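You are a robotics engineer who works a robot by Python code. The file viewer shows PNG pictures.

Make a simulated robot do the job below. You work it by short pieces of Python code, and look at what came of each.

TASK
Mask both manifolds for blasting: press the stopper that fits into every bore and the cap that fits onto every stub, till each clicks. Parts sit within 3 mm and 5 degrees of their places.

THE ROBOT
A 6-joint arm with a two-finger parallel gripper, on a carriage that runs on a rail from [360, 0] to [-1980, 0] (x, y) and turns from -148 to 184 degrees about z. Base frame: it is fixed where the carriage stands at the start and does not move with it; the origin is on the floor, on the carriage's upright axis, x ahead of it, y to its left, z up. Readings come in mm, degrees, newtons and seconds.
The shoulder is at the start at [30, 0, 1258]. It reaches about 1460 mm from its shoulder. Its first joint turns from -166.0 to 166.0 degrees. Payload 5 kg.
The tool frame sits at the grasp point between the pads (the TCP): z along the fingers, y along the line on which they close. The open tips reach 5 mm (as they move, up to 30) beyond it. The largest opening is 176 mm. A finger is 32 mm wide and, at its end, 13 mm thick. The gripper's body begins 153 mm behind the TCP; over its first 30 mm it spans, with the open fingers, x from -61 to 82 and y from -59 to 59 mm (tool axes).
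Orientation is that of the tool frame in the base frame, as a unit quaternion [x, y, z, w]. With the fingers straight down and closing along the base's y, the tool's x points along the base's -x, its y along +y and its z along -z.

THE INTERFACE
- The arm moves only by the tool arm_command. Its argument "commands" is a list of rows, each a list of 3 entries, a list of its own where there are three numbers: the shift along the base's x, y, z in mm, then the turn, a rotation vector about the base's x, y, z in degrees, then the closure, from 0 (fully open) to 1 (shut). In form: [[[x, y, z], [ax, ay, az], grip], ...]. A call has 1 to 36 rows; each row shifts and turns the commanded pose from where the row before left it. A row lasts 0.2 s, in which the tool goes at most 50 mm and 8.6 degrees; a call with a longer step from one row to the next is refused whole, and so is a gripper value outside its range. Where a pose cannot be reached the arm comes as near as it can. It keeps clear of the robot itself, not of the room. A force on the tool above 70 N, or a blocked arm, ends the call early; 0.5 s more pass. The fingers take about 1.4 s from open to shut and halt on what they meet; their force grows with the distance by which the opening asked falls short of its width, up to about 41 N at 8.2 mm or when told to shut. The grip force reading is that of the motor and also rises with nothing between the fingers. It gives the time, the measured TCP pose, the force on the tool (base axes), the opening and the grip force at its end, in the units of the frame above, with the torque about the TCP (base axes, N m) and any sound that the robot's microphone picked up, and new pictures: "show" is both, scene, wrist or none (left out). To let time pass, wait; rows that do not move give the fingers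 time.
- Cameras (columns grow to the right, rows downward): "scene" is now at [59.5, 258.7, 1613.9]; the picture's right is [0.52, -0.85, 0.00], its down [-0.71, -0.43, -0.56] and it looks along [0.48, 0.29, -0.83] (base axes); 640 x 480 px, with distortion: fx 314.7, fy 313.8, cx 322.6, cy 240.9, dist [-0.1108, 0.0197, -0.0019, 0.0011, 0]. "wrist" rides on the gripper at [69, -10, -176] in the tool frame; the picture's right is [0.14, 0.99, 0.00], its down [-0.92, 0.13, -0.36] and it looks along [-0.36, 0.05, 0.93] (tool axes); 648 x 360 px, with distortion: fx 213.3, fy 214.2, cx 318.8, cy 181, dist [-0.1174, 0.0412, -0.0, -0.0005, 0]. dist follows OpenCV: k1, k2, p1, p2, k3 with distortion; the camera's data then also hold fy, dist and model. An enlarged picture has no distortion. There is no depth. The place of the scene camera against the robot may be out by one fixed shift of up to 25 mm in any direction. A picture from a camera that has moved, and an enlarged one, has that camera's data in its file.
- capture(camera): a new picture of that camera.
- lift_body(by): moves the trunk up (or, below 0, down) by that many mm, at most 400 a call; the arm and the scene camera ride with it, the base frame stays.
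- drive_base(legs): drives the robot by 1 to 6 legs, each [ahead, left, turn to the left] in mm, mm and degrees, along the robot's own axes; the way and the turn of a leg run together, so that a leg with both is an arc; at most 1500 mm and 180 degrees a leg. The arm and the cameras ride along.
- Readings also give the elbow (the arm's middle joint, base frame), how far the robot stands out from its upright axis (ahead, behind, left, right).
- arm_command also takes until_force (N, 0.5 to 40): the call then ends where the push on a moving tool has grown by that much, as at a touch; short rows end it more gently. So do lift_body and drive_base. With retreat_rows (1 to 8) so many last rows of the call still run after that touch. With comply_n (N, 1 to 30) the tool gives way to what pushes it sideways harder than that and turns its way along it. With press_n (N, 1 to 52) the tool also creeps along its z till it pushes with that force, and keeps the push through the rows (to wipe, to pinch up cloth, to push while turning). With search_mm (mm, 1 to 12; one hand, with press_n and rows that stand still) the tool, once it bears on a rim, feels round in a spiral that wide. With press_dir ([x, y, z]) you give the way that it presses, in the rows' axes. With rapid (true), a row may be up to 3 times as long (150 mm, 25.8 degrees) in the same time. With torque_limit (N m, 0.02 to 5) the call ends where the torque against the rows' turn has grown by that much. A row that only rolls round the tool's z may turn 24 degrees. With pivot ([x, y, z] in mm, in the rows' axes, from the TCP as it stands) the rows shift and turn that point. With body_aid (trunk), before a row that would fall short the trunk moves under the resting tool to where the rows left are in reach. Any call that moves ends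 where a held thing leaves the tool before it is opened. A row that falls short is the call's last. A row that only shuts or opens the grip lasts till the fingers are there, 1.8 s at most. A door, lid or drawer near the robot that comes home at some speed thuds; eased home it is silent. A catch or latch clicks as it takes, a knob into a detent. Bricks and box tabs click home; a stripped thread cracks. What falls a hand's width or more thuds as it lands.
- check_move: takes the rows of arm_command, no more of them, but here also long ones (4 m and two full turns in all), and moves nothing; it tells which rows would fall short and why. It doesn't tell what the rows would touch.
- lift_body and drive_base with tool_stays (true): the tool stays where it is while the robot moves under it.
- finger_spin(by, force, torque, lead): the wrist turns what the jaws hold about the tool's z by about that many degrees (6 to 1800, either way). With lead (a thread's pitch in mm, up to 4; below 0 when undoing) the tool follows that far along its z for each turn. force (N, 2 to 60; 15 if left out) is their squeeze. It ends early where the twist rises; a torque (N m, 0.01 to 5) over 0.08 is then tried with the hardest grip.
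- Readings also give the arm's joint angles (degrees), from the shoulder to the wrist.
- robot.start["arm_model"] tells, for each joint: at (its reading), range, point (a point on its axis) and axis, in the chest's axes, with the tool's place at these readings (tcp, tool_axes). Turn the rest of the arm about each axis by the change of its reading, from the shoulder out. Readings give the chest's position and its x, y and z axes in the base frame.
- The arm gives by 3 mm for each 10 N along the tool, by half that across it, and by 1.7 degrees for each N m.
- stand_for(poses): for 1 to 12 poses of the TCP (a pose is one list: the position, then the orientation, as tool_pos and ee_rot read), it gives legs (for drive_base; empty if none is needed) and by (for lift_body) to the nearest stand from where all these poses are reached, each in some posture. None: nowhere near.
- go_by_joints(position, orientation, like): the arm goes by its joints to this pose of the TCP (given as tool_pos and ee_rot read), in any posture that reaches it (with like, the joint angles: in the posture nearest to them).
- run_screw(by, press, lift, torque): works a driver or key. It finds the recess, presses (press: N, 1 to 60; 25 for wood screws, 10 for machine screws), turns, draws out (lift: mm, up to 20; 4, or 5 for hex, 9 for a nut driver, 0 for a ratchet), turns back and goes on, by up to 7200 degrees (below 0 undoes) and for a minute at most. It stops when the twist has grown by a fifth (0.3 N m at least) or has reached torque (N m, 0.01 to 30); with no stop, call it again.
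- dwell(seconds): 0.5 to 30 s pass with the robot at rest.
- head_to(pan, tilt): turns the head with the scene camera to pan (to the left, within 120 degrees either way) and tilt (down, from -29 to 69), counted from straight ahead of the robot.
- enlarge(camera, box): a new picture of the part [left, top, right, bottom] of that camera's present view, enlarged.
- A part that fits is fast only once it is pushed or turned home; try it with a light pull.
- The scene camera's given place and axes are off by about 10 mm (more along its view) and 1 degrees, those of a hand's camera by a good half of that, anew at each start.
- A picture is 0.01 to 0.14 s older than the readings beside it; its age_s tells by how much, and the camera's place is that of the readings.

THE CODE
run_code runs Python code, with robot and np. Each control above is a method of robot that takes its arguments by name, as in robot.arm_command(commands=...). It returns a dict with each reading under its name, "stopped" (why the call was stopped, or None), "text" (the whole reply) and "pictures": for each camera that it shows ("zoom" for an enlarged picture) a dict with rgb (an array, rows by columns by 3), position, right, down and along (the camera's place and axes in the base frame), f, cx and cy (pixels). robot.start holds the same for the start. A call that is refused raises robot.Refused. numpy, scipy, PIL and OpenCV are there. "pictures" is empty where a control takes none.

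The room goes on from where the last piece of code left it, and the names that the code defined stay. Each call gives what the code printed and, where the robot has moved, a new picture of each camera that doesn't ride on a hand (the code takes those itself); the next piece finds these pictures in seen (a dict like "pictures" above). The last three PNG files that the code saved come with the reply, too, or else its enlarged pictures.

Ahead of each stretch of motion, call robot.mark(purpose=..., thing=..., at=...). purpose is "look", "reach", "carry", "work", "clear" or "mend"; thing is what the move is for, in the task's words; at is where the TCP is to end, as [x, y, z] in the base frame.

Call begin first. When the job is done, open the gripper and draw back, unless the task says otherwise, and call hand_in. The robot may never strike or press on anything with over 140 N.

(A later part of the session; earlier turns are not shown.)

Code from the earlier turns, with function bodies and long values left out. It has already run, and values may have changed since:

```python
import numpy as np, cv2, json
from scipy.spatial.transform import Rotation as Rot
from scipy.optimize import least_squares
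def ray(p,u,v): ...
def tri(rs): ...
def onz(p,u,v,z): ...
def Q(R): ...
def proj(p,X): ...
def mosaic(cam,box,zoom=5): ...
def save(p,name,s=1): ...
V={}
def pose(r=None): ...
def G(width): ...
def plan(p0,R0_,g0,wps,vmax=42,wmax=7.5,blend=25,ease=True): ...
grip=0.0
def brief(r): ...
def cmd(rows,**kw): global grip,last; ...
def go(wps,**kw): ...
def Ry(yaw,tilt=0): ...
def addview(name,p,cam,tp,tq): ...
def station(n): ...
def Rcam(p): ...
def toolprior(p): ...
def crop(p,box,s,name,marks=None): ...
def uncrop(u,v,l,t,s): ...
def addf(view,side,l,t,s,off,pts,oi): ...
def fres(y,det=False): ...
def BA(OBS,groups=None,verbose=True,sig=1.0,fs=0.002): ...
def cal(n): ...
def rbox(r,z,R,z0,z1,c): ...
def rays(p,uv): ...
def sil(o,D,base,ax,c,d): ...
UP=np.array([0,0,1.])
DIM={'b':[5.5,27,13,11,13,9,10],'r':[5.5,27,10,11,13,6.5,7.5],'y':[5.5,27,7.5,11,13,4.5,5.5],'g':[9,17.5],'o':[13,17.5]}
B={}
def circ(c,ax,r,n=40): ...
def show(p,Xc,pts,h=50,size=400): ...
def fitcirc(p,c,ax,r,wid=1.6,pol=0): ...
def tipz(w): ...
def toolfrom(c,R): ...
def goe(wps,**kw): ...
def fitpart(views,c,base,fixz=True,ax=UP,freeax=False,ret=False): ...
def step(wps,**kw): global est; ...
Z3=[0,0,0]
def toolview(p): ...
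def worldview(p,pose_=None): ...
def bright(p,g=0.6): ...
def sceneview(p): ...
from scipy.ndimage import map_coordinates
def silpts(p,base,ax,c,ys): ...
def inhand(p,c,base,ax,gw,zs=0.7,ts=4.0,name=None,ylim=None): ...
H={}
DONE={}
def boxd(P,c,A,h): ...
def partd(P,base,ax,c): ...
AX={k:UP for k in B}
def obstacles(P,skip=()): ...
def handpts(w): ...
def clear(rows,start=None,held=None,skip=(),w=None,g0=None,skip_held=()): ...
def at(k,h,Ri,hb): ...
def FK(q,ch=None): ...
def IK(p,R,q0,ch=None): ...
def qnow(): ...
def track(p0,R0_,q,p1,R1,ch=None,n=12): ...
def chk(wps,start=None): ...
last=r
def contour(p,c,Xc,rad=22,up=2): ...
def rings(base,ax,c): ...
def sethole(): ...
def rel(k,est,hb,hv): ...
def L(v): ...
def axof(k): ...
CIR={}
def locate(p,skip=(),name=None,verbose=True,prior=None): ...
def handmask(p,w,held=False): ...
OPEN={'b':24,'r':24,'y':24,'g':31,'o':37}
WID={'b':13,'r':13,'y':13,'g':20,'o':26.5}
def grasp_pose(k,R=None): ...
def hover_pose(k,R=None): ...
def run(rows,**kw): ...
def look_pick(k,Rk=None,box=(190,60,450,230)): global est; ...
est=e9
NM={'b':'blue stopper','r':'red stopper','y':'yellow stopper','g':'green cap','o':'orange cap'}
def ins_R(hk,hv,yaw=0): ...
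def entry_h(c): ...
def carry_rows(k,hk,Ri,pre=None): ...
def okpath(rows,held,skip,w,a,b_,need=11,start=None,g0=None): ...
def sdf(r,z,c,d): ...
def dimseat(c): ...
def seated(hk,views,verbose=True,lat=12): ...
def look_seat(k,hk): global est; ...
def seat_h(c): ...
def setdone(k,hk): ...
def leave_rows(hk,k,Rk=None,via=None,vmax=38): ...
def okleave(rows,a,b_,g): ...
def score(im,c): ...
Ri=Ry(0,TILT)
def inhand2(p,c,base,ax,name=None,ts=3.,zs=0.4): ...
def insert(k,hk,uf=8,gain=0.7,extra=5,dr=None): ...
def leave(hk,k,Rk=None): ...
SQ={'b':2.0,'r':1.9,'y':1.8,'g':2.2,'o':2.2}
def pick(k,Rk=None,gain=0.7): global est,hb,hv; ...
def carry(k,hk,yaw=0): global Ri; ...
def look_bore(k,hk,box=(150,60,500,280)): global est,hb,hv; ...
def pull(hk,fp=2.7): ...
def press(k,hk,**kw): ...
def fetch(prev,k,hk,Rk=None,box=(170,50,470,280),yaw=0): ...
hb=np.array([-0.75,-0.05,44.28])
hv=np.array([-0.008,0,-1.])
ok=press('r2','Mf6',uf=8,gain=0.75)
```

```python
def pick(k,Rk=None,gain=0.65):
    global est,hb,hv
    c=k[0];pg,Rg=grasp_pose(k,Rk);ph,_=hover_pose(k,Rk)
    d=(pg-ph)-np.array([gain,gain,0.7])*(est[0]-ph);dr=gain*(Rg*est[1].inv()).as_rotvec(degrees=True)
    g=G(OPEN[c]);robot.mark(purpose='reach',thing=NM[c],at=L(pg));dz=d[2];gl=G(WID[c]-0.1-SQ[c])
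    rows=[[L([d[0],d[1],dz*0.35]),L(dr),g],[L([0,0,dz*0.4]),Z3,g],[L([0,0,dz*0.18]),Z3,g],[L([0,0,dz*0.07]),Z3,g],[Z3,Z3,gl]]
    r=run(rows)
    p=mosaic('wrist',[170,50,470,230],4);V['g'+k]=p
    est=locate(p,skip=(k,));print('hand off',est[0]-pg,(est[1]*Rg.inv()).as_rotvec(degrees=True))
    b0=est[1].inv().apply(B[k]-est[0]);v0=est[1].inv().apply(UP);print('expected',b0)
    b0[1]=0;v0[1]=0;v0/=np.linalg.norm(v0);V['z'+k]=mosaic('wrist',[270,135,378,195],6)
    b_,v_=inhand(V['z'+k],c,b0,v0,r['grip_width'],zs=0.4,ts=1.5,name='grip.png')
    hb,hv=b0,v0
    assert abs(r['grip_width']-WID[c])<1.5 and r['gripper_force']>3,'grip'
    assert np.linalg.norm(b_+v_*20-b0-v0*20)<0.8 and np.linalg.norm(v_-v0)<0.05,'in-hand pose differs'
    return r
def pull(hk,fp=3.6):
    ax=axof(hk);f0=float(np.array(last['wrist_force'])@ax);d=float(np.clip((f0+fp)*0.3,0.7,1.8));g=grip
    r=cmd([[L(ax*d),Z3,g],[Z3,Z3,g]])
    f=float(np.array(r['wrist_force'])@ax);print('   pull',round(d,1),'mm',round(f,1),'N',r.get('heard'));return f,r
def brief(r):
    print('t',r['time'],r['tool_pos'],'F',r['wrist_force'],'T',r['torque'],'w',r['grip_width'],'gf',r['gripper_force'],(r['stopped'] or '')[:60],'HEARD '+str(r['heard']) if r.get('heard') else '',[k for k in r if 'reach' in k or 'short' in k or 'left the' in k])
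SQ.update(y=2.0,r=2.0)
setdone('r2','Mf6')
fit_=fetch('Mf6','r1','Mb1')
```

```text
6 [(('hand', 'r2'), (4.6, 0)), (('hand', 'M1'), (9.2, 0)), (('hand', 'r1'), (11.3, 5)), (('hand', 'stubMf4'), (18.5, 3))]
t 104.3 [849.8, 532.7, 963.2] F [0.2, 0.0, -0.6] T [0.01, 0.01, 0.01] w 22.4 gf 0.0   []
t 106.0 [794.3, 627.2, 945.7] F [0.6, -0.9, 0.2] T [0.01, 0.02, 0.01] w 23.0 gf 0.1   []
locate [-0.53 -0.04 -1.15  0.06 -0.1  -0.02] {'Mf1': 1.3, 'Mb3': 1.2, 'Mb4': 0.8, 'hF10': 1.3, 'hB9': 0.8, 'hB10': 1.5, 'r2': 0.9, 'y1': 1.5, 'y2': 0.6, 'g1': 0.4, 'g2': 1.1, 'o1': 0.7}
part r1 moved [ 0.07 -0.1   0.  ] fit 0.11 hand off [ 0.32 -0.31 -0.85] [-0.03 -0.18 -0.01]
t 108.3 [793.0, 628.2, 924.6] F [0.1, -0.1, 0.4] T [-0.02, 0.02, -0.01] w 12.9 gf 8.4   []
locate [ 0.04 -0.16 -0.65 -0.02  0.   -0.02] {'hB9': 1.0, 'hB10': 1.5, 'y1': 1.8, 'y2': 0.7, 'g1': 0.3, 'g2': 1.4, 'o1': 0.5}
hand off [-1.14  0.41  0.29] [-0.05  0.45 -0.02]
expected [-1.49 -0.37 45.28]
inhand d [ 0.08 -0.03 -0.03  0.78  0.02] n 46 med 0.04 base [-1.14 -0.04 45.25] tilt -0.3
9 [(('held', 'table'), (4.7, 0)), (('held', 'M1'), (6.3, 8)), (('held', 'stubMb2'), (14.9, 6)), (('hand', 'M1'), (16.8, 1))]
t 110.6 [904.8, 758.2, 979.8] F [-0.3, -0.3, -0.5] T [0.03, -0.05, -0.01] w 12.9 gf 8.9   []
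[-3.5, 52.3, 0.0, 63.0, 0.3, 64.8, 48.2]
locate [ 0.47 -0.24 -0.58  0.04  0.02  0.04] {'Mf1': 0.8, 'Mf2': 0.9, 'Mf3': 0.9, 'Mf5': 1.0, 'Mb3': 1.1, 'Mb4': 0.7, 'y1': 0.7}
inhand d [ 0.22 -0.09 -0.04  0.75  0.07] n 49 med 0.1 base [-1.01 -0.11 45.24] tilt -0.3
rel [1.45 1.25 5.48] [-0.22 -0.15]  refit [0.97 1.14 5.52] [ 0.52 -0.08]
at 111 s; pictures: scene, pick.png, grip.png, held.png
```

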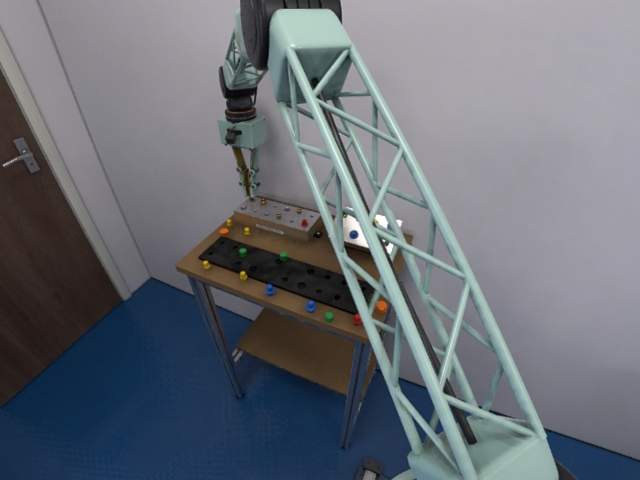

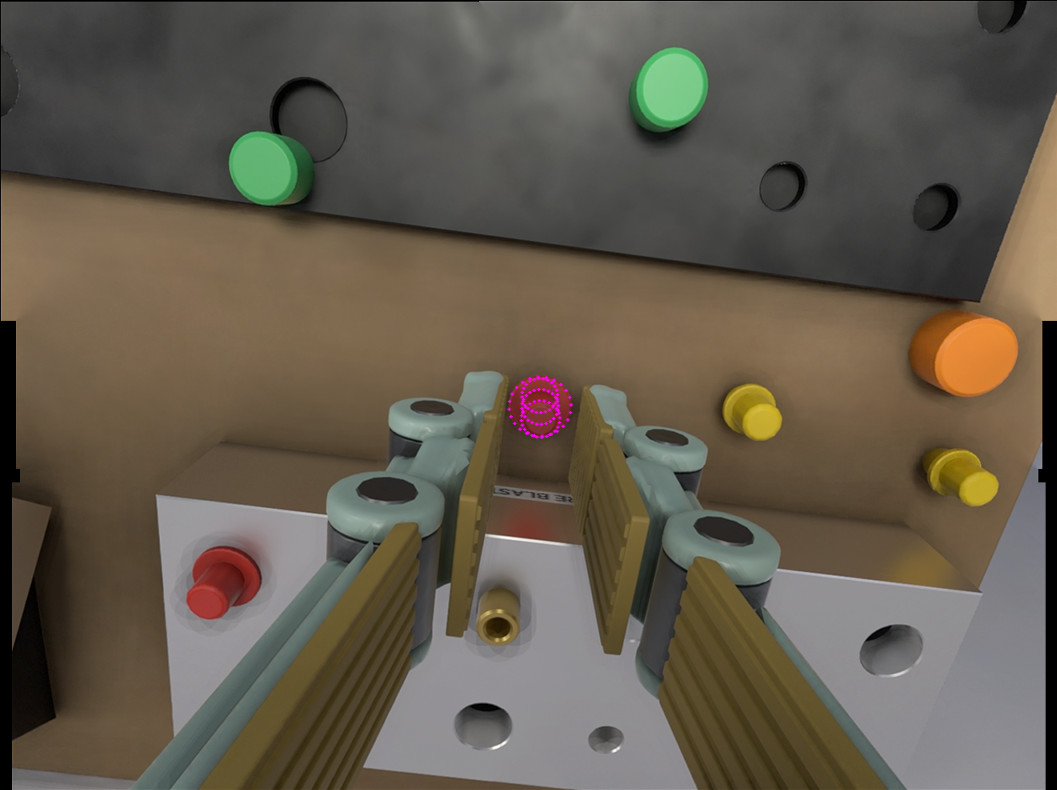

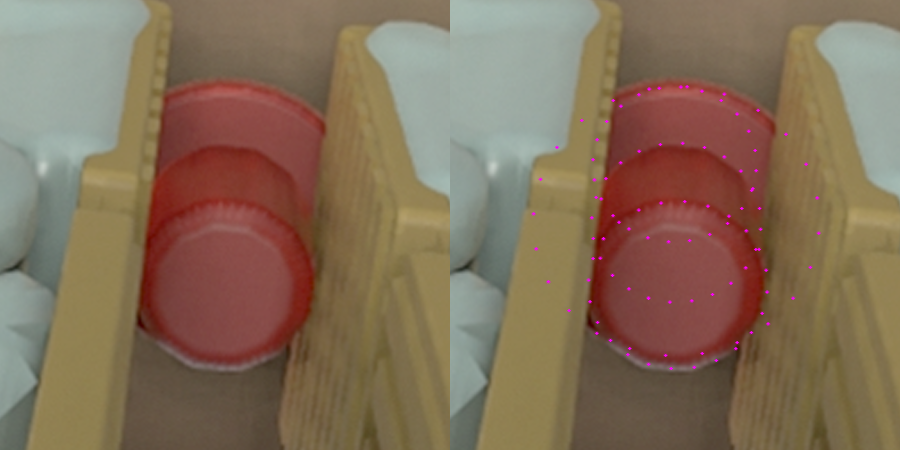

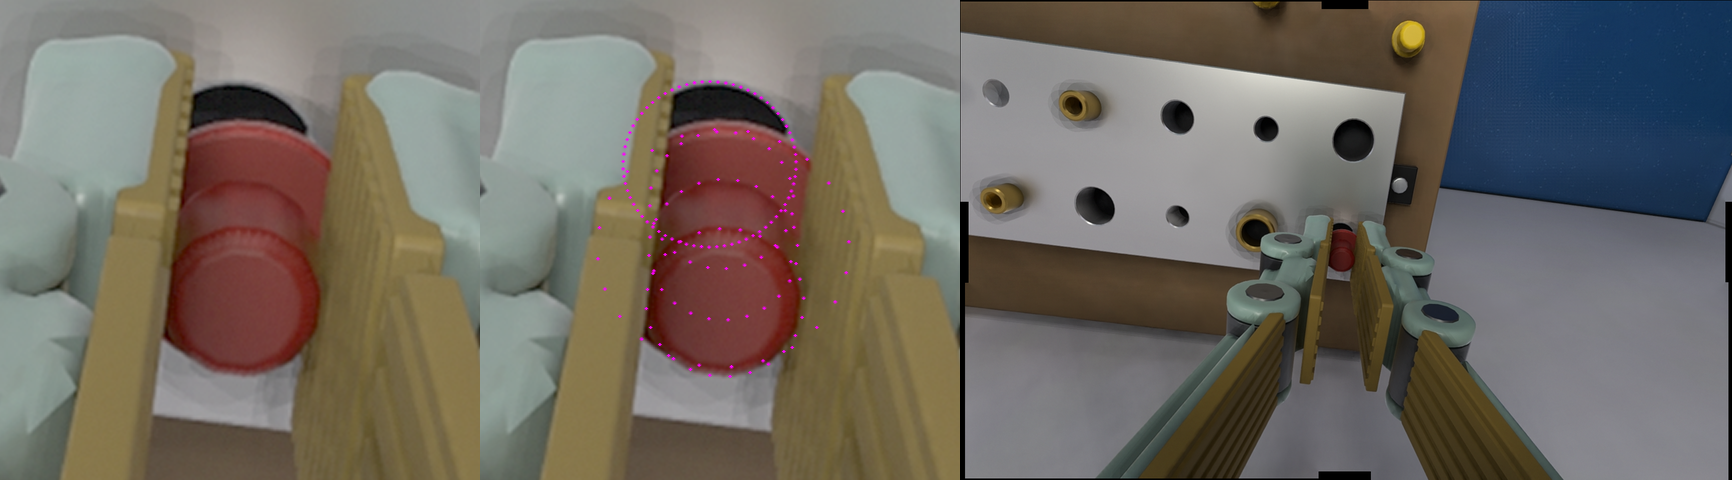

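```python
def carry(k,hk,yaw=0,off=None):
    global Ri,est
    if off is None: off=est[0]-grasp_pose(k)[0]
    Ri=ins_R(hk,hv,yaw);rows=[[a,b,grip] for a,b,_ in carry_rows(k,hk,Ri)]
    if np.linalg.norm(off)<4: rows[2][0]=L(np.array(rows[2][0])+0.55*off)   # part of the last error does not persist
    print(len(rows),clear(rows,held=(hb,hv,k[0]),skip=(k,),w=WID[k[0]])[:4])
    robot.mark(purpose='carry',thing=NM[k[0]],at=L(H[hk]+axof(hk)*(entry_h(k[0])+4)-Ri.apply(hb)))
    r=run(rows)
    assert not r.get('heard') and not r['stopped']
    return look_bore(k,hk)
hb=hb+[0.25,0,0]
ok=press('r1','Mb1',uf=8,gain=0.7);assert ok
setdone('r1','Mb1')
fit_=fetch('Mb1','y1','Mb3',box=(140,50,440,280))
```

```text
t 113.0 [905.4, 757.0, 962.6] F [0.1, 0.2, 0.0] T [0.06, -0.03, 0.02] w 12.9 gf 8.8 stopped in row 10: the force on the tool changed by as much  HEARD snap []
   at [  0.84   0.28 -11.32] [-0.22 -0.11] axial F 0.0 of 10 rows
t 113.5 [905.4, 756.9, 962.6] F [1.2, 4.3, -2.7] T [0.05, -0.02, -0.01] w 12.9 gf 8.2   []
   pull 1.1 mm -2.7 N None
locate [-0.08 -0.17 -0.27  0.01  0.01  0.03] {'Mf1': 0.7, 'Mf2': 1.3, 'Mf3': 0.9, 'Mb3': 1.3, 'Mb4': 0.9, 'y1': 2.6}
seat [  0.12   0.47 -12.07] [-0.19 -0.21]
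6 [(('hand', 'r1'), (4.8, 0)), (('hand', 'M1'), (9.8, 0)), (('hand', 'y1'), (11.3, 5)), (('hand', 'stubMb2'), (11.4, 0))]
t 114.7 [905.4, 757.0, 962.7] F [0.3, -0.5, 0.1] T [0.01, -0.02, 0.03] w 22.6 gf 0.0   []
t 116.7 [799.1, 781.9, 945.3] F [0.4, 0.1, -0.1] T [-0.01, 0.02, -0.02] w 24.4 gf 0.1   []
locate [ 0.16 -0.39  0.21 -0.19  0.02  0.03] {'Mf3': 1.6, 'Mb3': 1.1, 'Mb4': 0.8, 'hB9': 0.3, 'hB10': 0.8, 'r1': 0.7, 'y2': 0.9, 'o1': 1.2}
part y1 moved [-0.1  -0.27  0.  ] fit 0.09 hand off [ 0.48  0.33 -0.45] [-0.33  0.39 -0.06]
t 118.3 [798.6, 780.8, 926.7] F [0.2, -1.0, 0.8] T [-0.02, -0.01, -0.02] w 13.4 gf 5.1   []
locate [-0.1  -0.2  -0.62  0.    0.01  0.08] {'Mf3': 1.1, 'hB9': 0.5, 'hB10': 0.4, 'y2': 0.7, 'o1': 1.2}
hand off [-0.94 -0.75  1.9 ] [-0.02 -0.07  0.02]
expected [-0.88  0.77 46.9 ]
inhand d [ 0.11 -0.04 -0.02  0.54 -0.01] n 50 med 0.04 base [-0.57 -0.03 46.89] tilt -0.6
8 [(('held', 'table'), (5.0, 0)), (('held', 'M1'), (7.4, 7)), (('hand', 'o1'), (11.8, 0)), (('hand', 'M1'), (14.6, 1))]
t 120.4 [904.4, 666.9, 980.6] F [1.0, 0.8, 0.2] T [0.02, -0.05, 0.03] w 13.4 gf 4.8   []
locate [ 0.64 -0.45 -0.48 -0.04  0.03  0.01] {'Mf1': 0.6, 'Mf2': 0.6, 'Mf3': 0.8, 'Mf5': 1.0, 'Mb4': 0.9, 'Mb6': 1.1, 'r1': 0.9, 'r2': 0.2, 'y2': 2.2}
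inhand d [ -1.71  -0.48   0.1  -11.95  -0.08] n 46 med 0.38 base [-6.73 -0.45 46.58] tilt 11.9
rel [0.64 0.03 3.94] [ 0.01 -0.01]  refit [ 6.49 -0.44  4.27] [-11.86  -0.06]
at 120 s; pictures: scene, pick.png, grip.png, held.png
```

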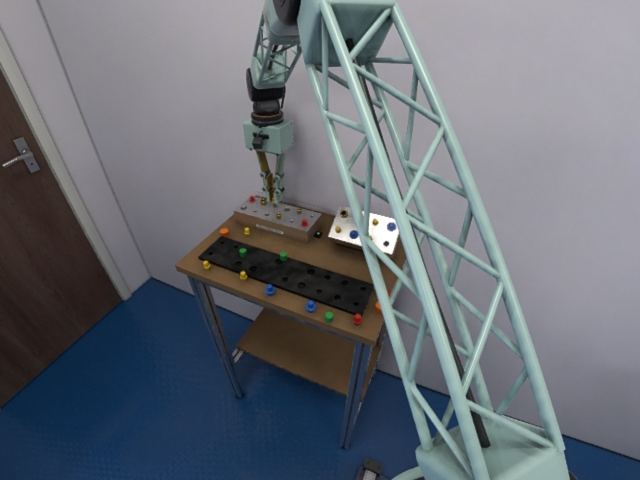

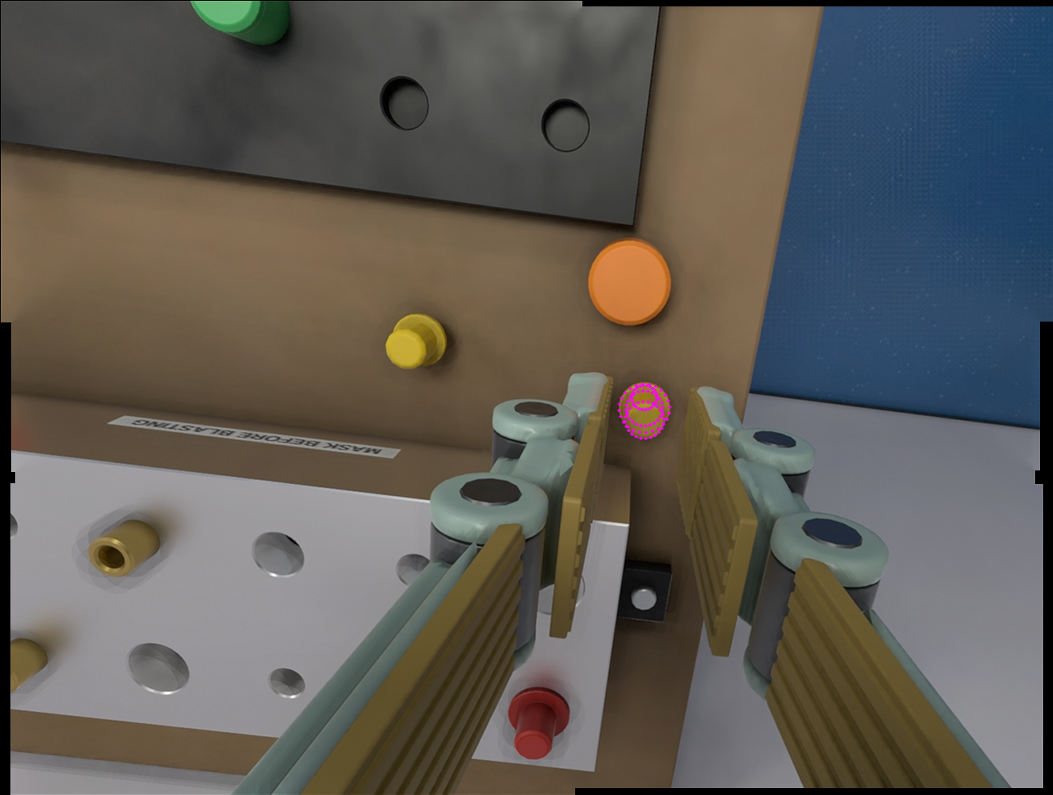

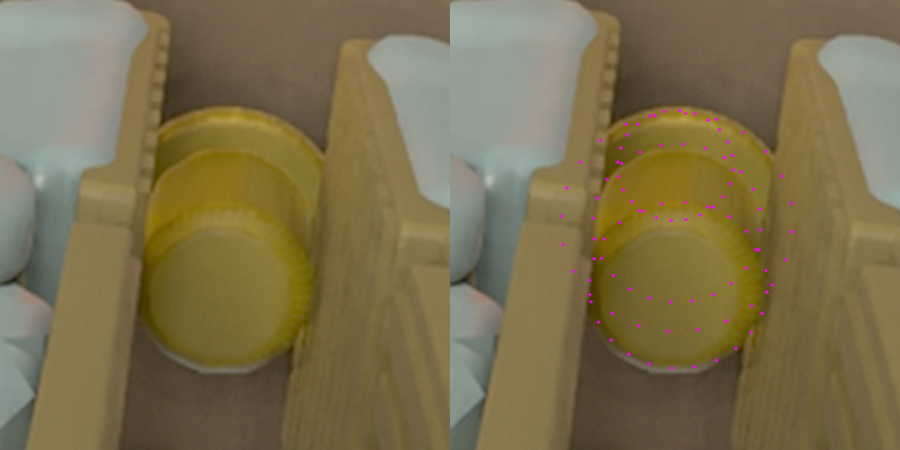

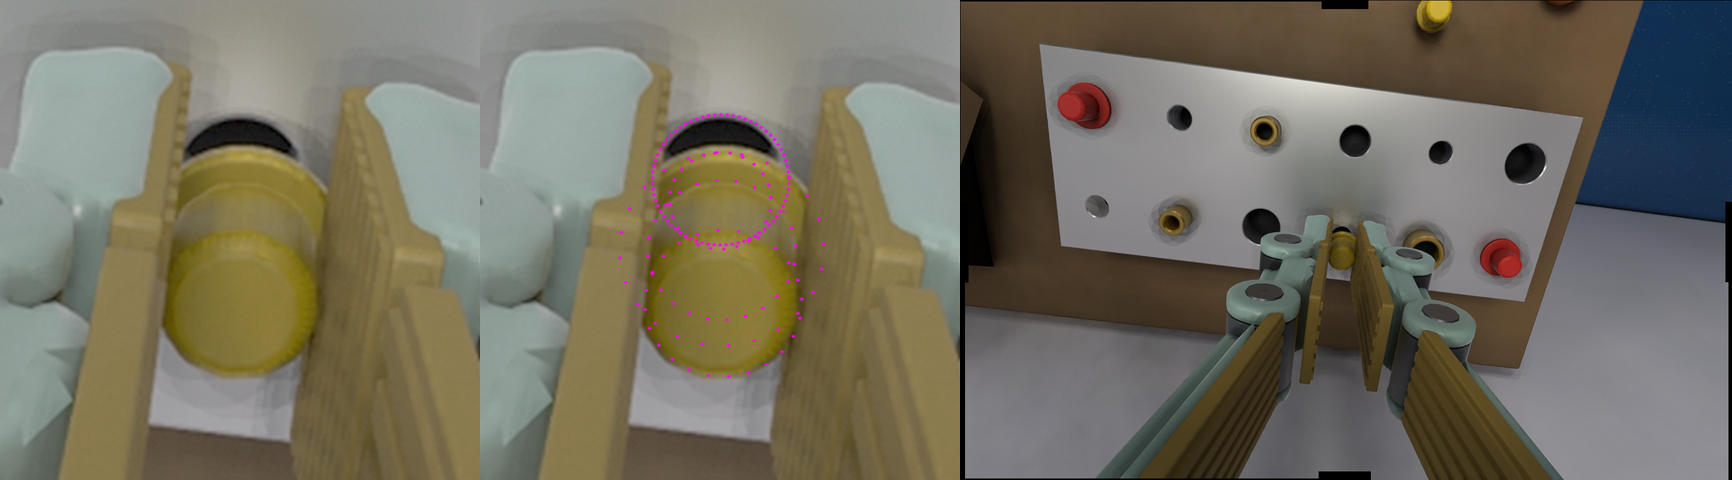

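```python
SQ.update(y=2.2)
ok=press('y1','Mb3',uf=8,gain=0.6,extra=8);assert ok
setdone('y1','Mb3')
fit_=fetch('Mb3','y2','Mf2')
```

```text
t 123.4 [904.3, 666.8, 960.2] F [-0.2, 1.1, 0.6] T [0.04, 0.0, 0.01] w 13.4 gf 5.3 stopped in row 12: the force on the tool changed by as much  HEARD snap []
   at [ -0.26  -0.05 -15.33] [-0.16 -0.23] axial F 0.6 of 12 rows
t 123.8 [904.3, 666.7, 960.2] F [2.2, 4.7, -2.7] T [0.1, -0.04, -0.03] w 13.4 gf 4.9   []
   pull 1.3 mm -2.7 N None
locate [ 0.31  0.06 -0.25 -0.05  0.02 -0.01] {'Mf1': 0.7, 'Mf2': 0.8, 'Mf3': 0.6, 'Mf5': 1.0, 'Mb4': 0.5, 'Mb6': 1.0, 'r1': 1.0}
seat [  0.27   0.25 -15.75] [-0.23 -0.21]
7 [(('hand', 'y1'), (5.0, 0)), (('hand', 'M1'), (8.3, 0)), (('hand', 'stubMb2'), (8.7, 0)), (('hand', 'y2'), (11.3, 6))]
t 124.8 [904.4, 666.6, 960.2] F [0.6, 0.2, 0.8] T [-0.02, -0.01, 0.0] w 21.6 gf 0.0   []
t 126.7 [784.6, 700.1, 946.2] F [0.2, -0.5, 0.4] T [0.05, -0.02, -0.01] w 23.3 gf 0.0   []
locate [ 0.12  0.05 -0.37 -0.01 -0.01  0.05] {'Mf2': 1.2, 'Mf5': 1.3, 'Mb6': 1.1, 'hB9': 0.6, 'hB10': 0.8, 'g1': 0.4, 'g2': 0.4, 'o1': 0.7}
part y2 moved [0.1  0.02 0.  ] fit 0.09 hand off [-0.35 -0.9   0.08] [-0.33 -0.04 -0.17]
t 128.0 [784.3, 700.2, 926.3] F [-0.4, -0.4, 0.9] T [-0.03, 0.02, 0.03] w 12.9 gf 8.6   []
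locate [-0.27  0.15 -0.13  0.   -0.   -0.06] {'hB9': 0.5, 'hB10': 0.8, 'g1': 0.4, 'o1': 0.6}
hand off [-0.86 -0.45  2.08] [0.11 0.17 0.38]
expected [-1.    0.36 47.08]
inhand d [ 0.04 -0.09 -0.01  0.39  0.05] n 47 med 0.05 base [-0.82 -0.11 47.07] tilt -0.2
6 [(('held', 'table'), (5.0, 0)), (('held', 'M1'), (7.5, 5)), (('hand', 'M1'), (22.1, 1)), (('hand', 'table'), (23.1, 0))]
t 129.7 [850.8, 713.2, 981.1] F [0.4, 0.3, 0.6] T [0.02, 0.0, -0.01] w 12.9 gf 7.3   []
locate [ 0.34 -0.4   0.1   0.   -0.01  0.01] {'Mf3': 1.2, 'Mf5': 1.0, 'Mb4': 0.3, 'Mb6': 1.3, 'r2': 0.6, 'o1': 1.4}
inhand d [-0.25 -0.58 -0.01 -0.42  0.15] n 61 med 0.36 base [-1.4  -0.64 47.07] tilt 0.6
rel [-1.13  0.59  5.52] [ 0.37 -0.04]  refit [-0.74 -0.04  5.52] [-0.04  0.12]
at 130 s; pictures: scene, pick.png, grip.png, held.png
```

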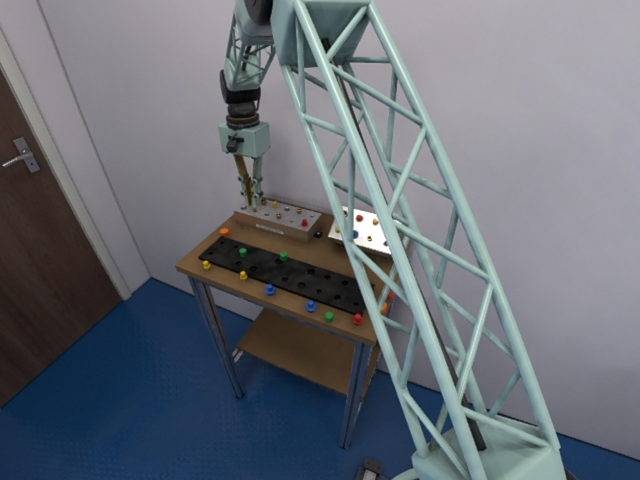

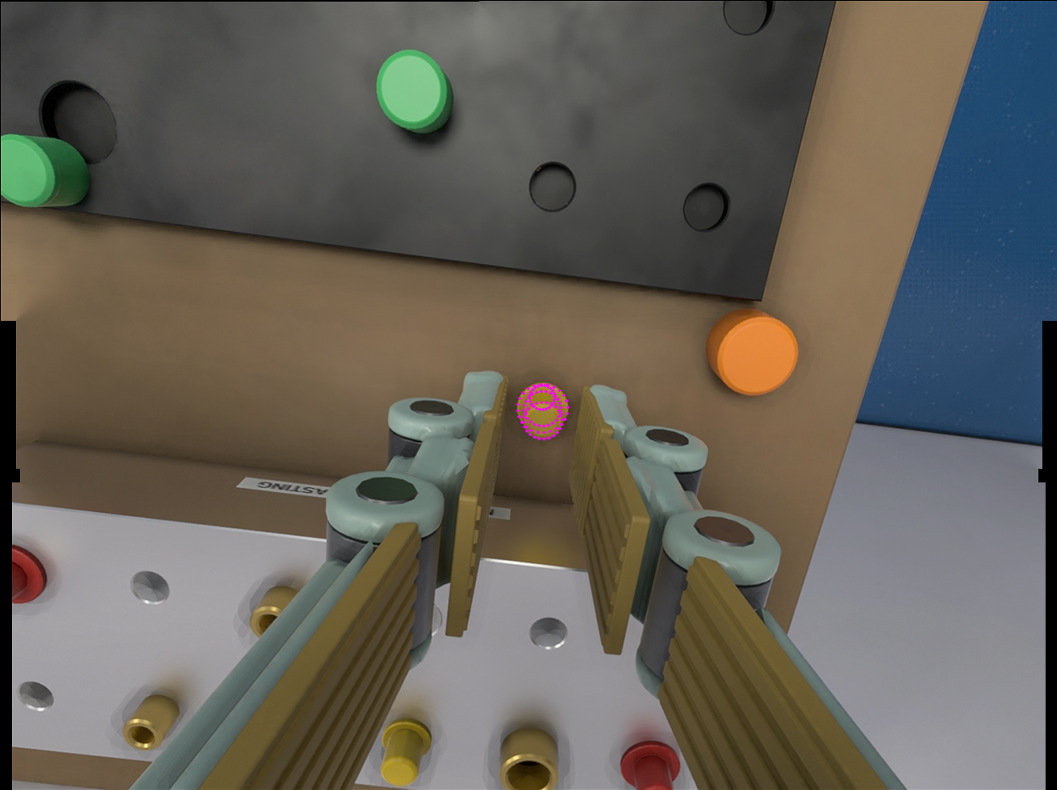

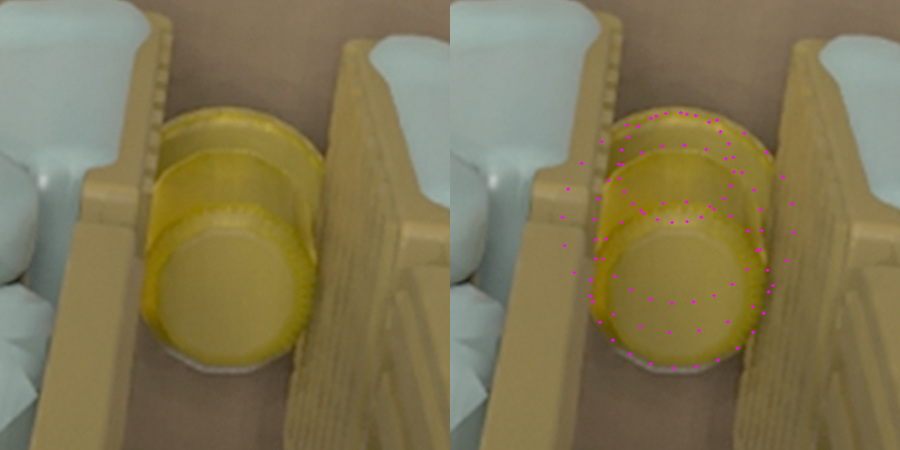

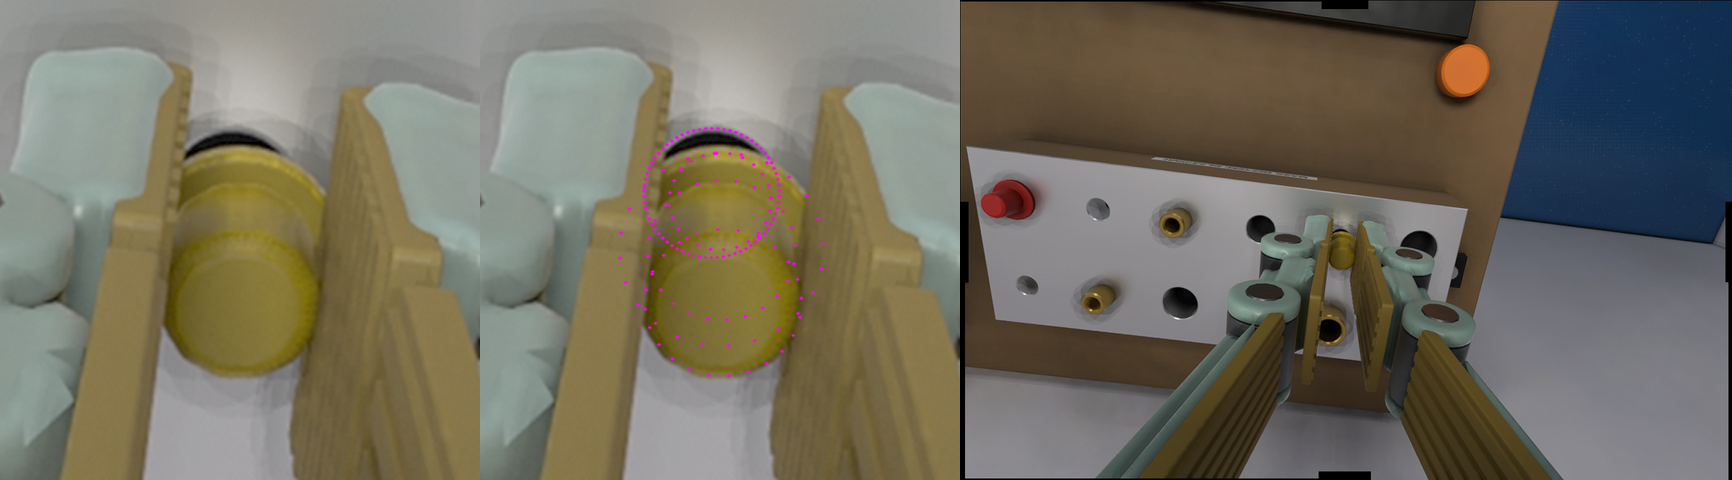

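```python
ok=press('y2','Mf2',uf=8,gain=0.65,extra=8);assert ok
setdone('y2','Mf2')
GBOX=[140,90,500,290]
def pick(k,Rk=None,gain=0.65):
    global est,hb,hv
    c=k[0];pg,Rg=grasp_pose(k,Rk);ph,_=hover_pose(k,Rk)
    d=(pg-ph)-np.array([gain,gain,0.7])*(est[0]-ph);dr=gain*(Rg*est[1].inv()).as_rotvec(degrees=True)
    g=G(OPEN[c]);robot.mark(purpose='reach',thing=NM[c],at=L(pg));dz=d[2];gl=G(WID[c]-0.1-SQ[c])
    rows=[[L([d[0],d[1],dz*0.35]),L(dr),g],[L([0,0,dz*0.4]),Z3,g],[L([0,0,dz*0.18]),Z3,g],[L([0,0,dz*0.07]),Z3,g],[Z3,Z3,gl]]
    r=run(rows)
    p=mosaic('wrist',GBOX,4);V['g'+k]=p
    est=locate(p,skip=(k,));print('hand off',est[0]-pg,(est[1]*Rg.inv()).as_rotvec(degrees=True))
    b0=est[1].inv().apply(B[k]-est[0]);v0=est[1].inv().apply(UP);print('expected',b0)
    b0[1]=0;v0[1]=0;v0/=np.linalg.norm(v0);V['z'+k]=mosaic('wrist',[270,135,378,195],6)
    b_,v_=inhand(V['z'+k],c,b0,v0,r['grip_width'],zs=0.4,ts=1.5,name='grip.png')
    hb,hv=b0,v0
    assert abs(r['grip_width']-WID[c])<1.5 and r['gripper_force']>3,'grip'
    assert np.linalg.norm(b_+v_*20-b0-v0*20)<0.8 and np.linalg.norm(v_-v0)<0.05,'in-hand pose differs'
    return r
fit_=fetch('Mf2','y3','Mf5',box=(140,90,500,290))
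```

```text
t 132.0 [853.3, 712.1, 964.5] F [-0.1, 0.0, -1.4] T [0.01, -0.02, 0.01] w 12.9 gf 7.2 stopped in row 9: the force on the tool changed by as much a HEARD snap []
   at [  0.86   0.02 -11.23] [-0.4   0.11] axial F -1.4 of 12 rows
t 132.5 [853.3, 712.0, 964.5] F [0.0, 2.6, -3.1] T [0.06, 0.04, -0.01] w 12.9 gf 7.3   []
   pull 0.7 mm -3.1 N None
locate [-0.26  0.13 -0.88  0.03  0.02  0.04] {'Mf3': 1.0, 'Mf5': 0.9, 'Mb4': 0.6, 'o1': 0.9}
seat [  0.33   0.2  -12.48] [-0.29  0.03]
10 [(('hand', 'y2'), (5.0, 0)), (('hand', 'y3'), (11.3, 9)), (('hand', 'M1'), (12.3, 0)), (('hand', 'stubMb2'), (26.1, 0))]
t 133.3 [853.2, 712.6, 966.4] F [-0.3, -0.2, 0.5] T [0.01, -0.02, -0.05] w 22.4 gf 0.1   []
t 135.9 [605.8, 716.1, 946.7] F [-0.5, -0.2, -0.7] T [0.03, 0.01, 0.03] w 23.6 gf 0.1   []
locate [ 0.59 -0.44 -0.56 -0.01  0.01  0.13] {'hF5': 1.4, 'hF7': 1.4, 'hB10': 1.5, 'b3': 1.4, 'y4': 1.4, 'g2': 0.7, 'o1': 1.9}
part y3 moved [-0.24 -0.29  0.  ] fit 0.12 hand off [-0.35 -1.41  0.21] [ 0.07  0.13 -0.15]
t 137.4 [607.6, 718.5, 923.9] F [0.4, 0.0, 0.3] T [-0.02, 0.0, 0.01] w 12.8 gf 7.1   []
locate [-0.36 -0.5   0.66 -0.01  0.01  0.11] {'hF7': 1.6, 'hF8': 1.6, 'y4': 1.1, 'g2': 0.5, 'o1': 1.9}
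hand off [1.17 1.09 0.27] [-0.01  0.2  -0.22]
expected [ 1.   -1.08 45.28]
inhand d [ 0.01 -0.06 -0.03  0.88  0.1 ] n 46 med 0.08 base [ 1.32 -0.1  45.25] tilt -0.7
11 [(('held', 'table'), (5.2, 0)), (('held', 'M1'), (6.5, 10)), (('held', 'g1'), (13.5, 4)), (('hand', 'mat'), (14.3, 0))]
t 140.1 [854.6, 576.1, 979.0] F [0.5, 0.0, -0.5] T [0.01, -0.02, -0.02] w 12.8 gf 7.1   []
locate [ 0.9   0.1  -0.79 -0.14  0.13 -0.06] {'Mf1': 1.1, 'Mf3': 1.2, 'r1': 1.0, 'r2': 0.6, 'y2': 1.3, 'y5': 2.6, 'o1': 0.7}
inhand d [ -1.64  -0.56   0.08 -11.45   0.06] n 41 med 0.36 base [-4.6  -0.58 44.95] tilt 11.6
rel [ 0.71 -0.05  4.32] [ 0.18 -0.01]  refit [ 6.32 -0.61  4.61] [-11.2    0.01]
at 140 s; pictures: scene, pick.png, grip.png, held.png
```

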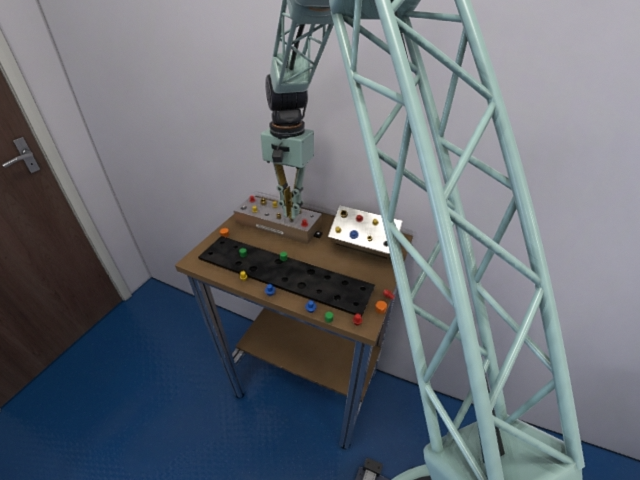

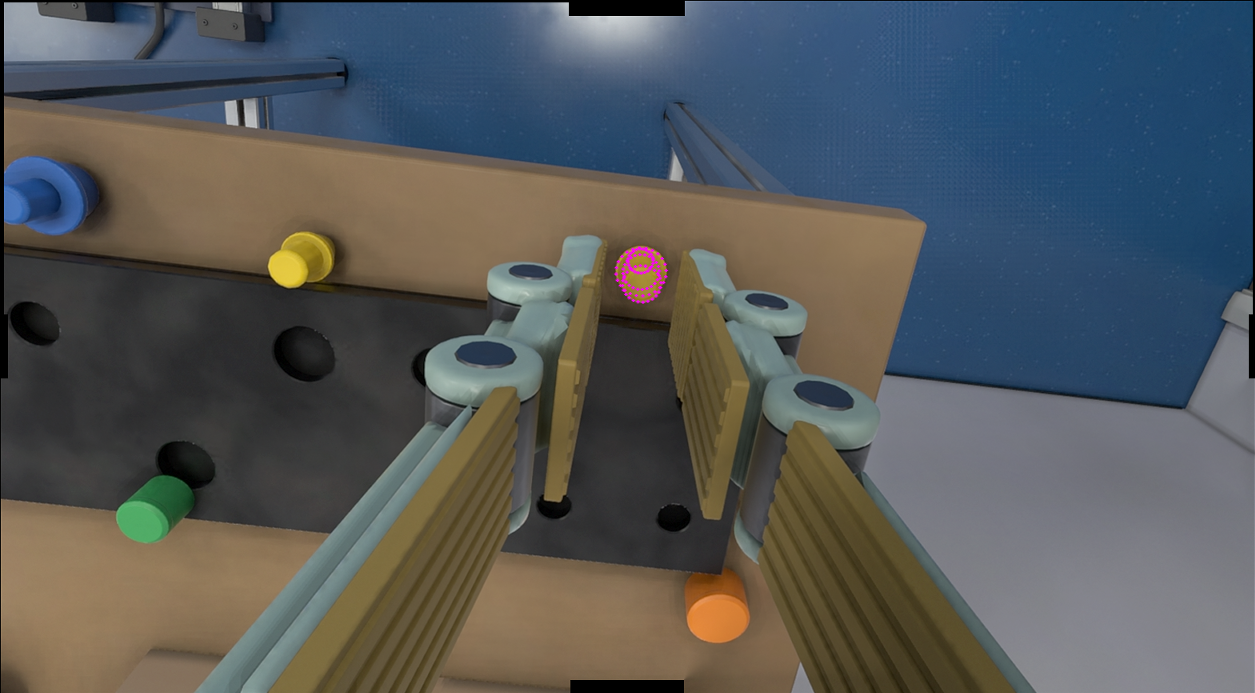

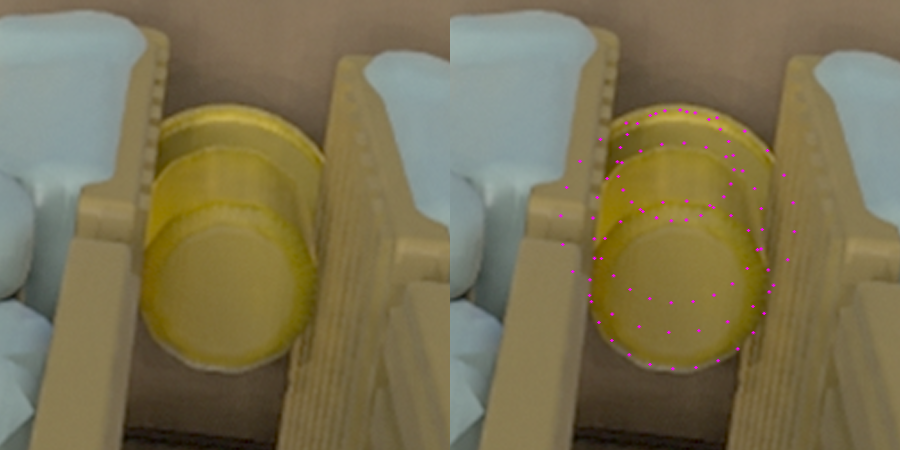

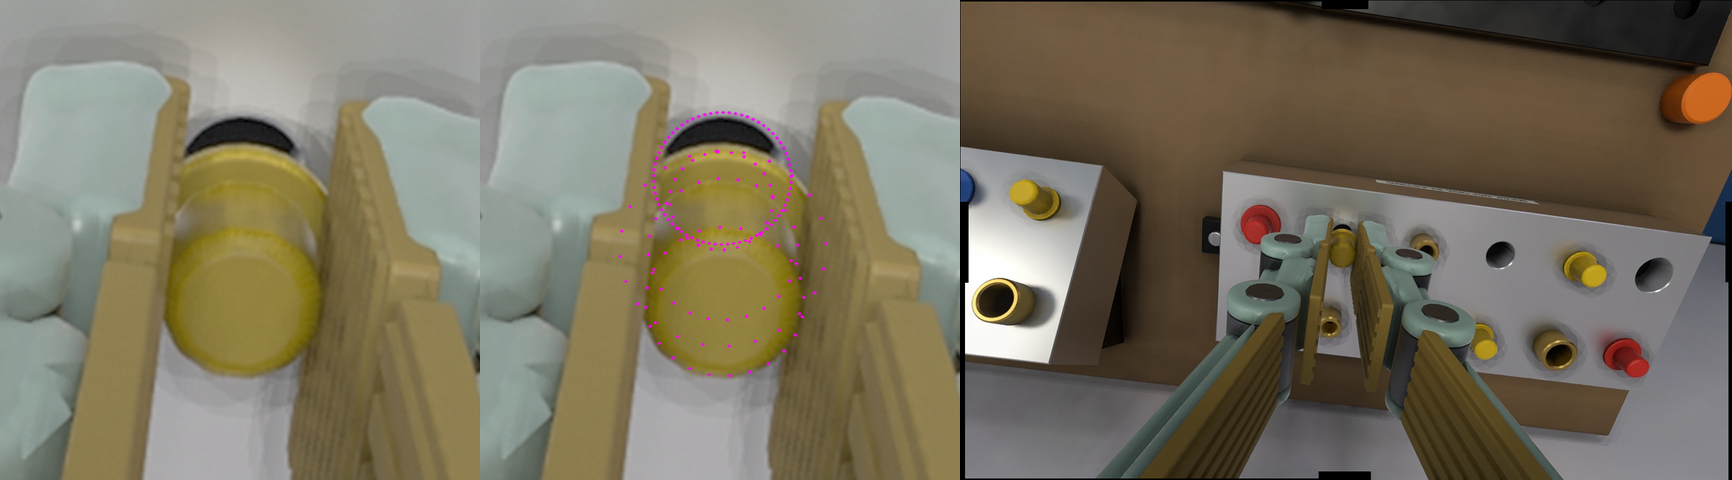

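```python
def locate(p,skip=(),name=None,verbose=True,prior=None):
    tp0,R0_=prior or toolprior(p);mask=handmask(p,p['gw']);hh,ww=mask.shape
    def ok(uv):
        i=(uv[:,0]>6)&(uv[:,1]>6)&(uv[:,0]<ww-7)&(uv[:,1]<hh-7);u=np.clip(uv.astype(int),0,[ww-1,hh-1]);return i&~mask[u[:,1],u[:,0]]
    def un(y): return tp0+y[:3],Rot.from_rotvec(y[3:],degrees=True)*R0_
    dm=lambda k:dimseat(k[0]) if k in DONE.values() else DIM[k[0]]
    g=cv2.GaussianBlur(p['rgb'].astype(np.float32).mean(-1),(0,0),0.8)
    y=np.zeros(6);q=worldview(p,un(y));PS=[]
    for k in B:
        if k in skip or k=='rL': continue
        c=B[k]+AX[k]*(19 if k[0] in 'bry' else 12)
        if (c-q['position'])@q['along']<60 or not ok(proj(q,c))[0]: continue
        uv=contour(q,k[0],c)
        if len(uv)==0: continue
        uv=uv[ok(uv)]
        if len(uv)<15: continue
        e=sil(q['position'],rays(q,uv),B[k],AX[k],k[0],dm(k));good=np.abs(e)<1.8
        if good.mean()<0.8: continue
        uv=uv[good]
        if len(uv)>=12: PS.append((k,uv[::max(1,len(uv)//24)]))
    for it,wid in enumerate((1.8,1.0)):
        q=worldview(p,un(y));CS=[]
        for k,(c,ax,r0) in CIR.items():
            if k in DONE or k in skip or (c-q['position'])@q['along']<60: continue
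            vd=(q['position']-c)/np.linalg.norm(q['position']-c)
            if vd@ax<0.45: continue
            U=circ(np.zeros(3),ax,1,32);U=U[ok(proj(q,c+U*(r0+wid)))&ok(proj(q,c+U*(r0-wid)))]
            if len(U)<14: continue
            rs=np.linspace(r0-wid,r0+wid,31);uv=proj(q,(c+U[:,None]*rs[None,:,None]).reshape(-1,3))
            I=map_coordinates(g,[uv[:,1],uv[:,0]],order=1).reshape(len(U),31);D=np.abs(np.gradient(I,axis=1))
            j=D.argmax(1);good=(j>0)&(j<30)&(D.max(1)>0.25)
            if good.sum()>=10: CS.append((k,proj(q,c+U[good]*rs[j[good]][:,None])))
        def f(y,det=False):
            q=worldview(p,un(y));o={}
            for k,uv in CS:
                c,ax,r0=CIR[k];D=rays(q,uv);t=((c-q['position'])@ax)/(D@ax);e=np.linalg.norm(q['position']+D*t[:,None]-c,axis=1)-r0
                o[k]=(e-0.7*np.mean(e)*(len(e)>24))/0.3/np.sqrt(len(e)/5)
            for k,uv in PS: o[k]=sil(q['position'],rays(q,uv),B[k],AX[k],k[0],dm(k))/0.25/np.sqrt(len(uv)/5)
            if det: return o
            return np.concatenate(list(o.values())+[y[:3]/0.5,y[3:]/0.08])
        s=least_squares(lambda z:f(z-1),y+1,loss='soft_l1',f_scale=0.7,diff_step=1e-3);y=s.x-1
    if verbose: print('locate',y,{k:round(float(np.sqrt((v**2).sum()/5)),1) for k,v in f(y,True).items()})
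    return un(y)
e2=locate(V['hy3'],skip=('y3','Mf5'));print(rel('Mf5',e2,hb,hv))
est=e2
ok=press('y3','Mf5',uf=8,gain=0.65,extra=8);assert ok
setdone('y3','Mf5')
fit_=fetch('Mf5','y4','Mb6',box=(140,90,500,290))
```

```text
locate [ 0.8  -0.06 -0.71 -0.04  0.   -0.02] {'Mf1': 0.8, 'Mf3': 1.1, 'r2': 0.5, 'y1': 2.9, 'y2': 1.8, 'y5': 2.3, 'o1': 0.6}
(array([ 0.72, -0.13,  4.4 ]), array([ 0.05, -0.11]))
t 142.4 [855.1, 576.5, 962.7] F [-0.4, -0.3, -1.5] T [0.05, -0.01, 0.01] w 12.8 gf 6.8 stopped in row 9: the force on the tool changed by as much a HEARD snap []
   at [  0.69  -0.48 -11.2 ] [-0.2  -0.12] axial F -1.5 of 12 rows
t 142.9 [855.1, 576.5, 962.7] F [1.0, 0.2, -3.3] T [-0.01, -0.03, -0.02] w 12.8 gf 6.7   []
   pull 0.7 mm -3.3 N None
locate [-0.16 -0.02 -0.38 -0.   -0.01 -0.03] {'Mf1': 0.8, 'Mf3': 1.1, 'r2': 0.5, 'y2': 2.2}
seat [ -0.09   0.17 -11.86] [-0.15 -0.1 ]
10 [(('hand', 'y3'), (5.1, 0)), (('hand', 'M1'), (10.9, 0)), (('hand', 'y4'), (11.3, 9)), (('hand', 'stubMf4'), (12.8, 0))]
t 143.7 [854.1, 577.2, 963.8] F [0.0, 0.0, 0.1] T [0.03, -0.02, -0.03] w 22.7 gf 0.1   []
t 146.3 [615.2, 598.8, 947.1] F [-1.5, 0.6, -0.6] T [-0.01, -0.01, 0.01] w 24.5 gf 0.0   []
locate [ 0.22 -0.32 -0.35 -0.03  0.07  0.14] {'hF3': 1.3, 'hF4': 1.2, 'hF5': 1.0, 'hF7': 1.8, 'hF10': 1.0, 'hB3': 1.6, 'hB4': 1.8, 'b3': 0.6, 'b4': 1.4}
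part y4 moved [-0.25 -0.02  0.  ] fit 0.1 hand off [-0.67  0.11  0.91] [-0.25  0.01 -0.22]
t 147.8 [617.0, 599.5, 926.7] F [0.0, 0.0, -0.4] T [0.01, -0.01, -0.03] w 12.9 gf 7.7   []
locate [-0.09 -0.13 -1.63 -0.01  0.02  0.11] {'hF3': 1.6, 'hF4': 1.3, 'hF5': 0.9, 'hF7': 1.5, 'hF10': 0.9, 'hB3': 1.3, 'hB4': 1.4, 'b3': 0.9}
hand off [0.54 0.51 0.46] [-0.35  0.08 -0.2 ]
expected [ 0.48 -0.23 45.46]
inhand d [ 0.22 -0.1  -0.03  1.11  0.04] n 37 med 0.06 base [ 1.09 -0.12 45.44] tilt -1.0
12 [(('held', 'table'), (5.3, 0)), (('held', 'M1'), (6.6, 11)), (('held', 'mat'), (7.9, 0)), (('held', 'r2'), (11.4, 9))]
t 150.7 [903.9, 531.5, 979.0] F [-0.4, 0.2, -0.8] T [-0.03, -0.03, 0.04] w 12.9 gf 7.9   []
locate [ 0.6  -0.17  0.01 -0.13  0.02  0.02] {'Mf3': 1.2, 'Mb4': 1.0, 'b1': 1.6, 'r2': 0.5, 'r3': 1.9, 'y1': 2.0, 'y2': 1.7, 'y3': 0.5, 'y5': 2.1}
inhand d [-0.12 -0.22 -0.03 -3.81 -0.07] n 55 med 0.7 base [-0.96 -0.2  45.39] tilt 3.9
rel [-1.06 -0.09  5.26] [ 0.12 -0.2 ]  refit [ 0.39 -0.28  5.33] [-3.69 -0.29]
at 151 s; pictures: scene, pick.png, grip.png, held.png
```

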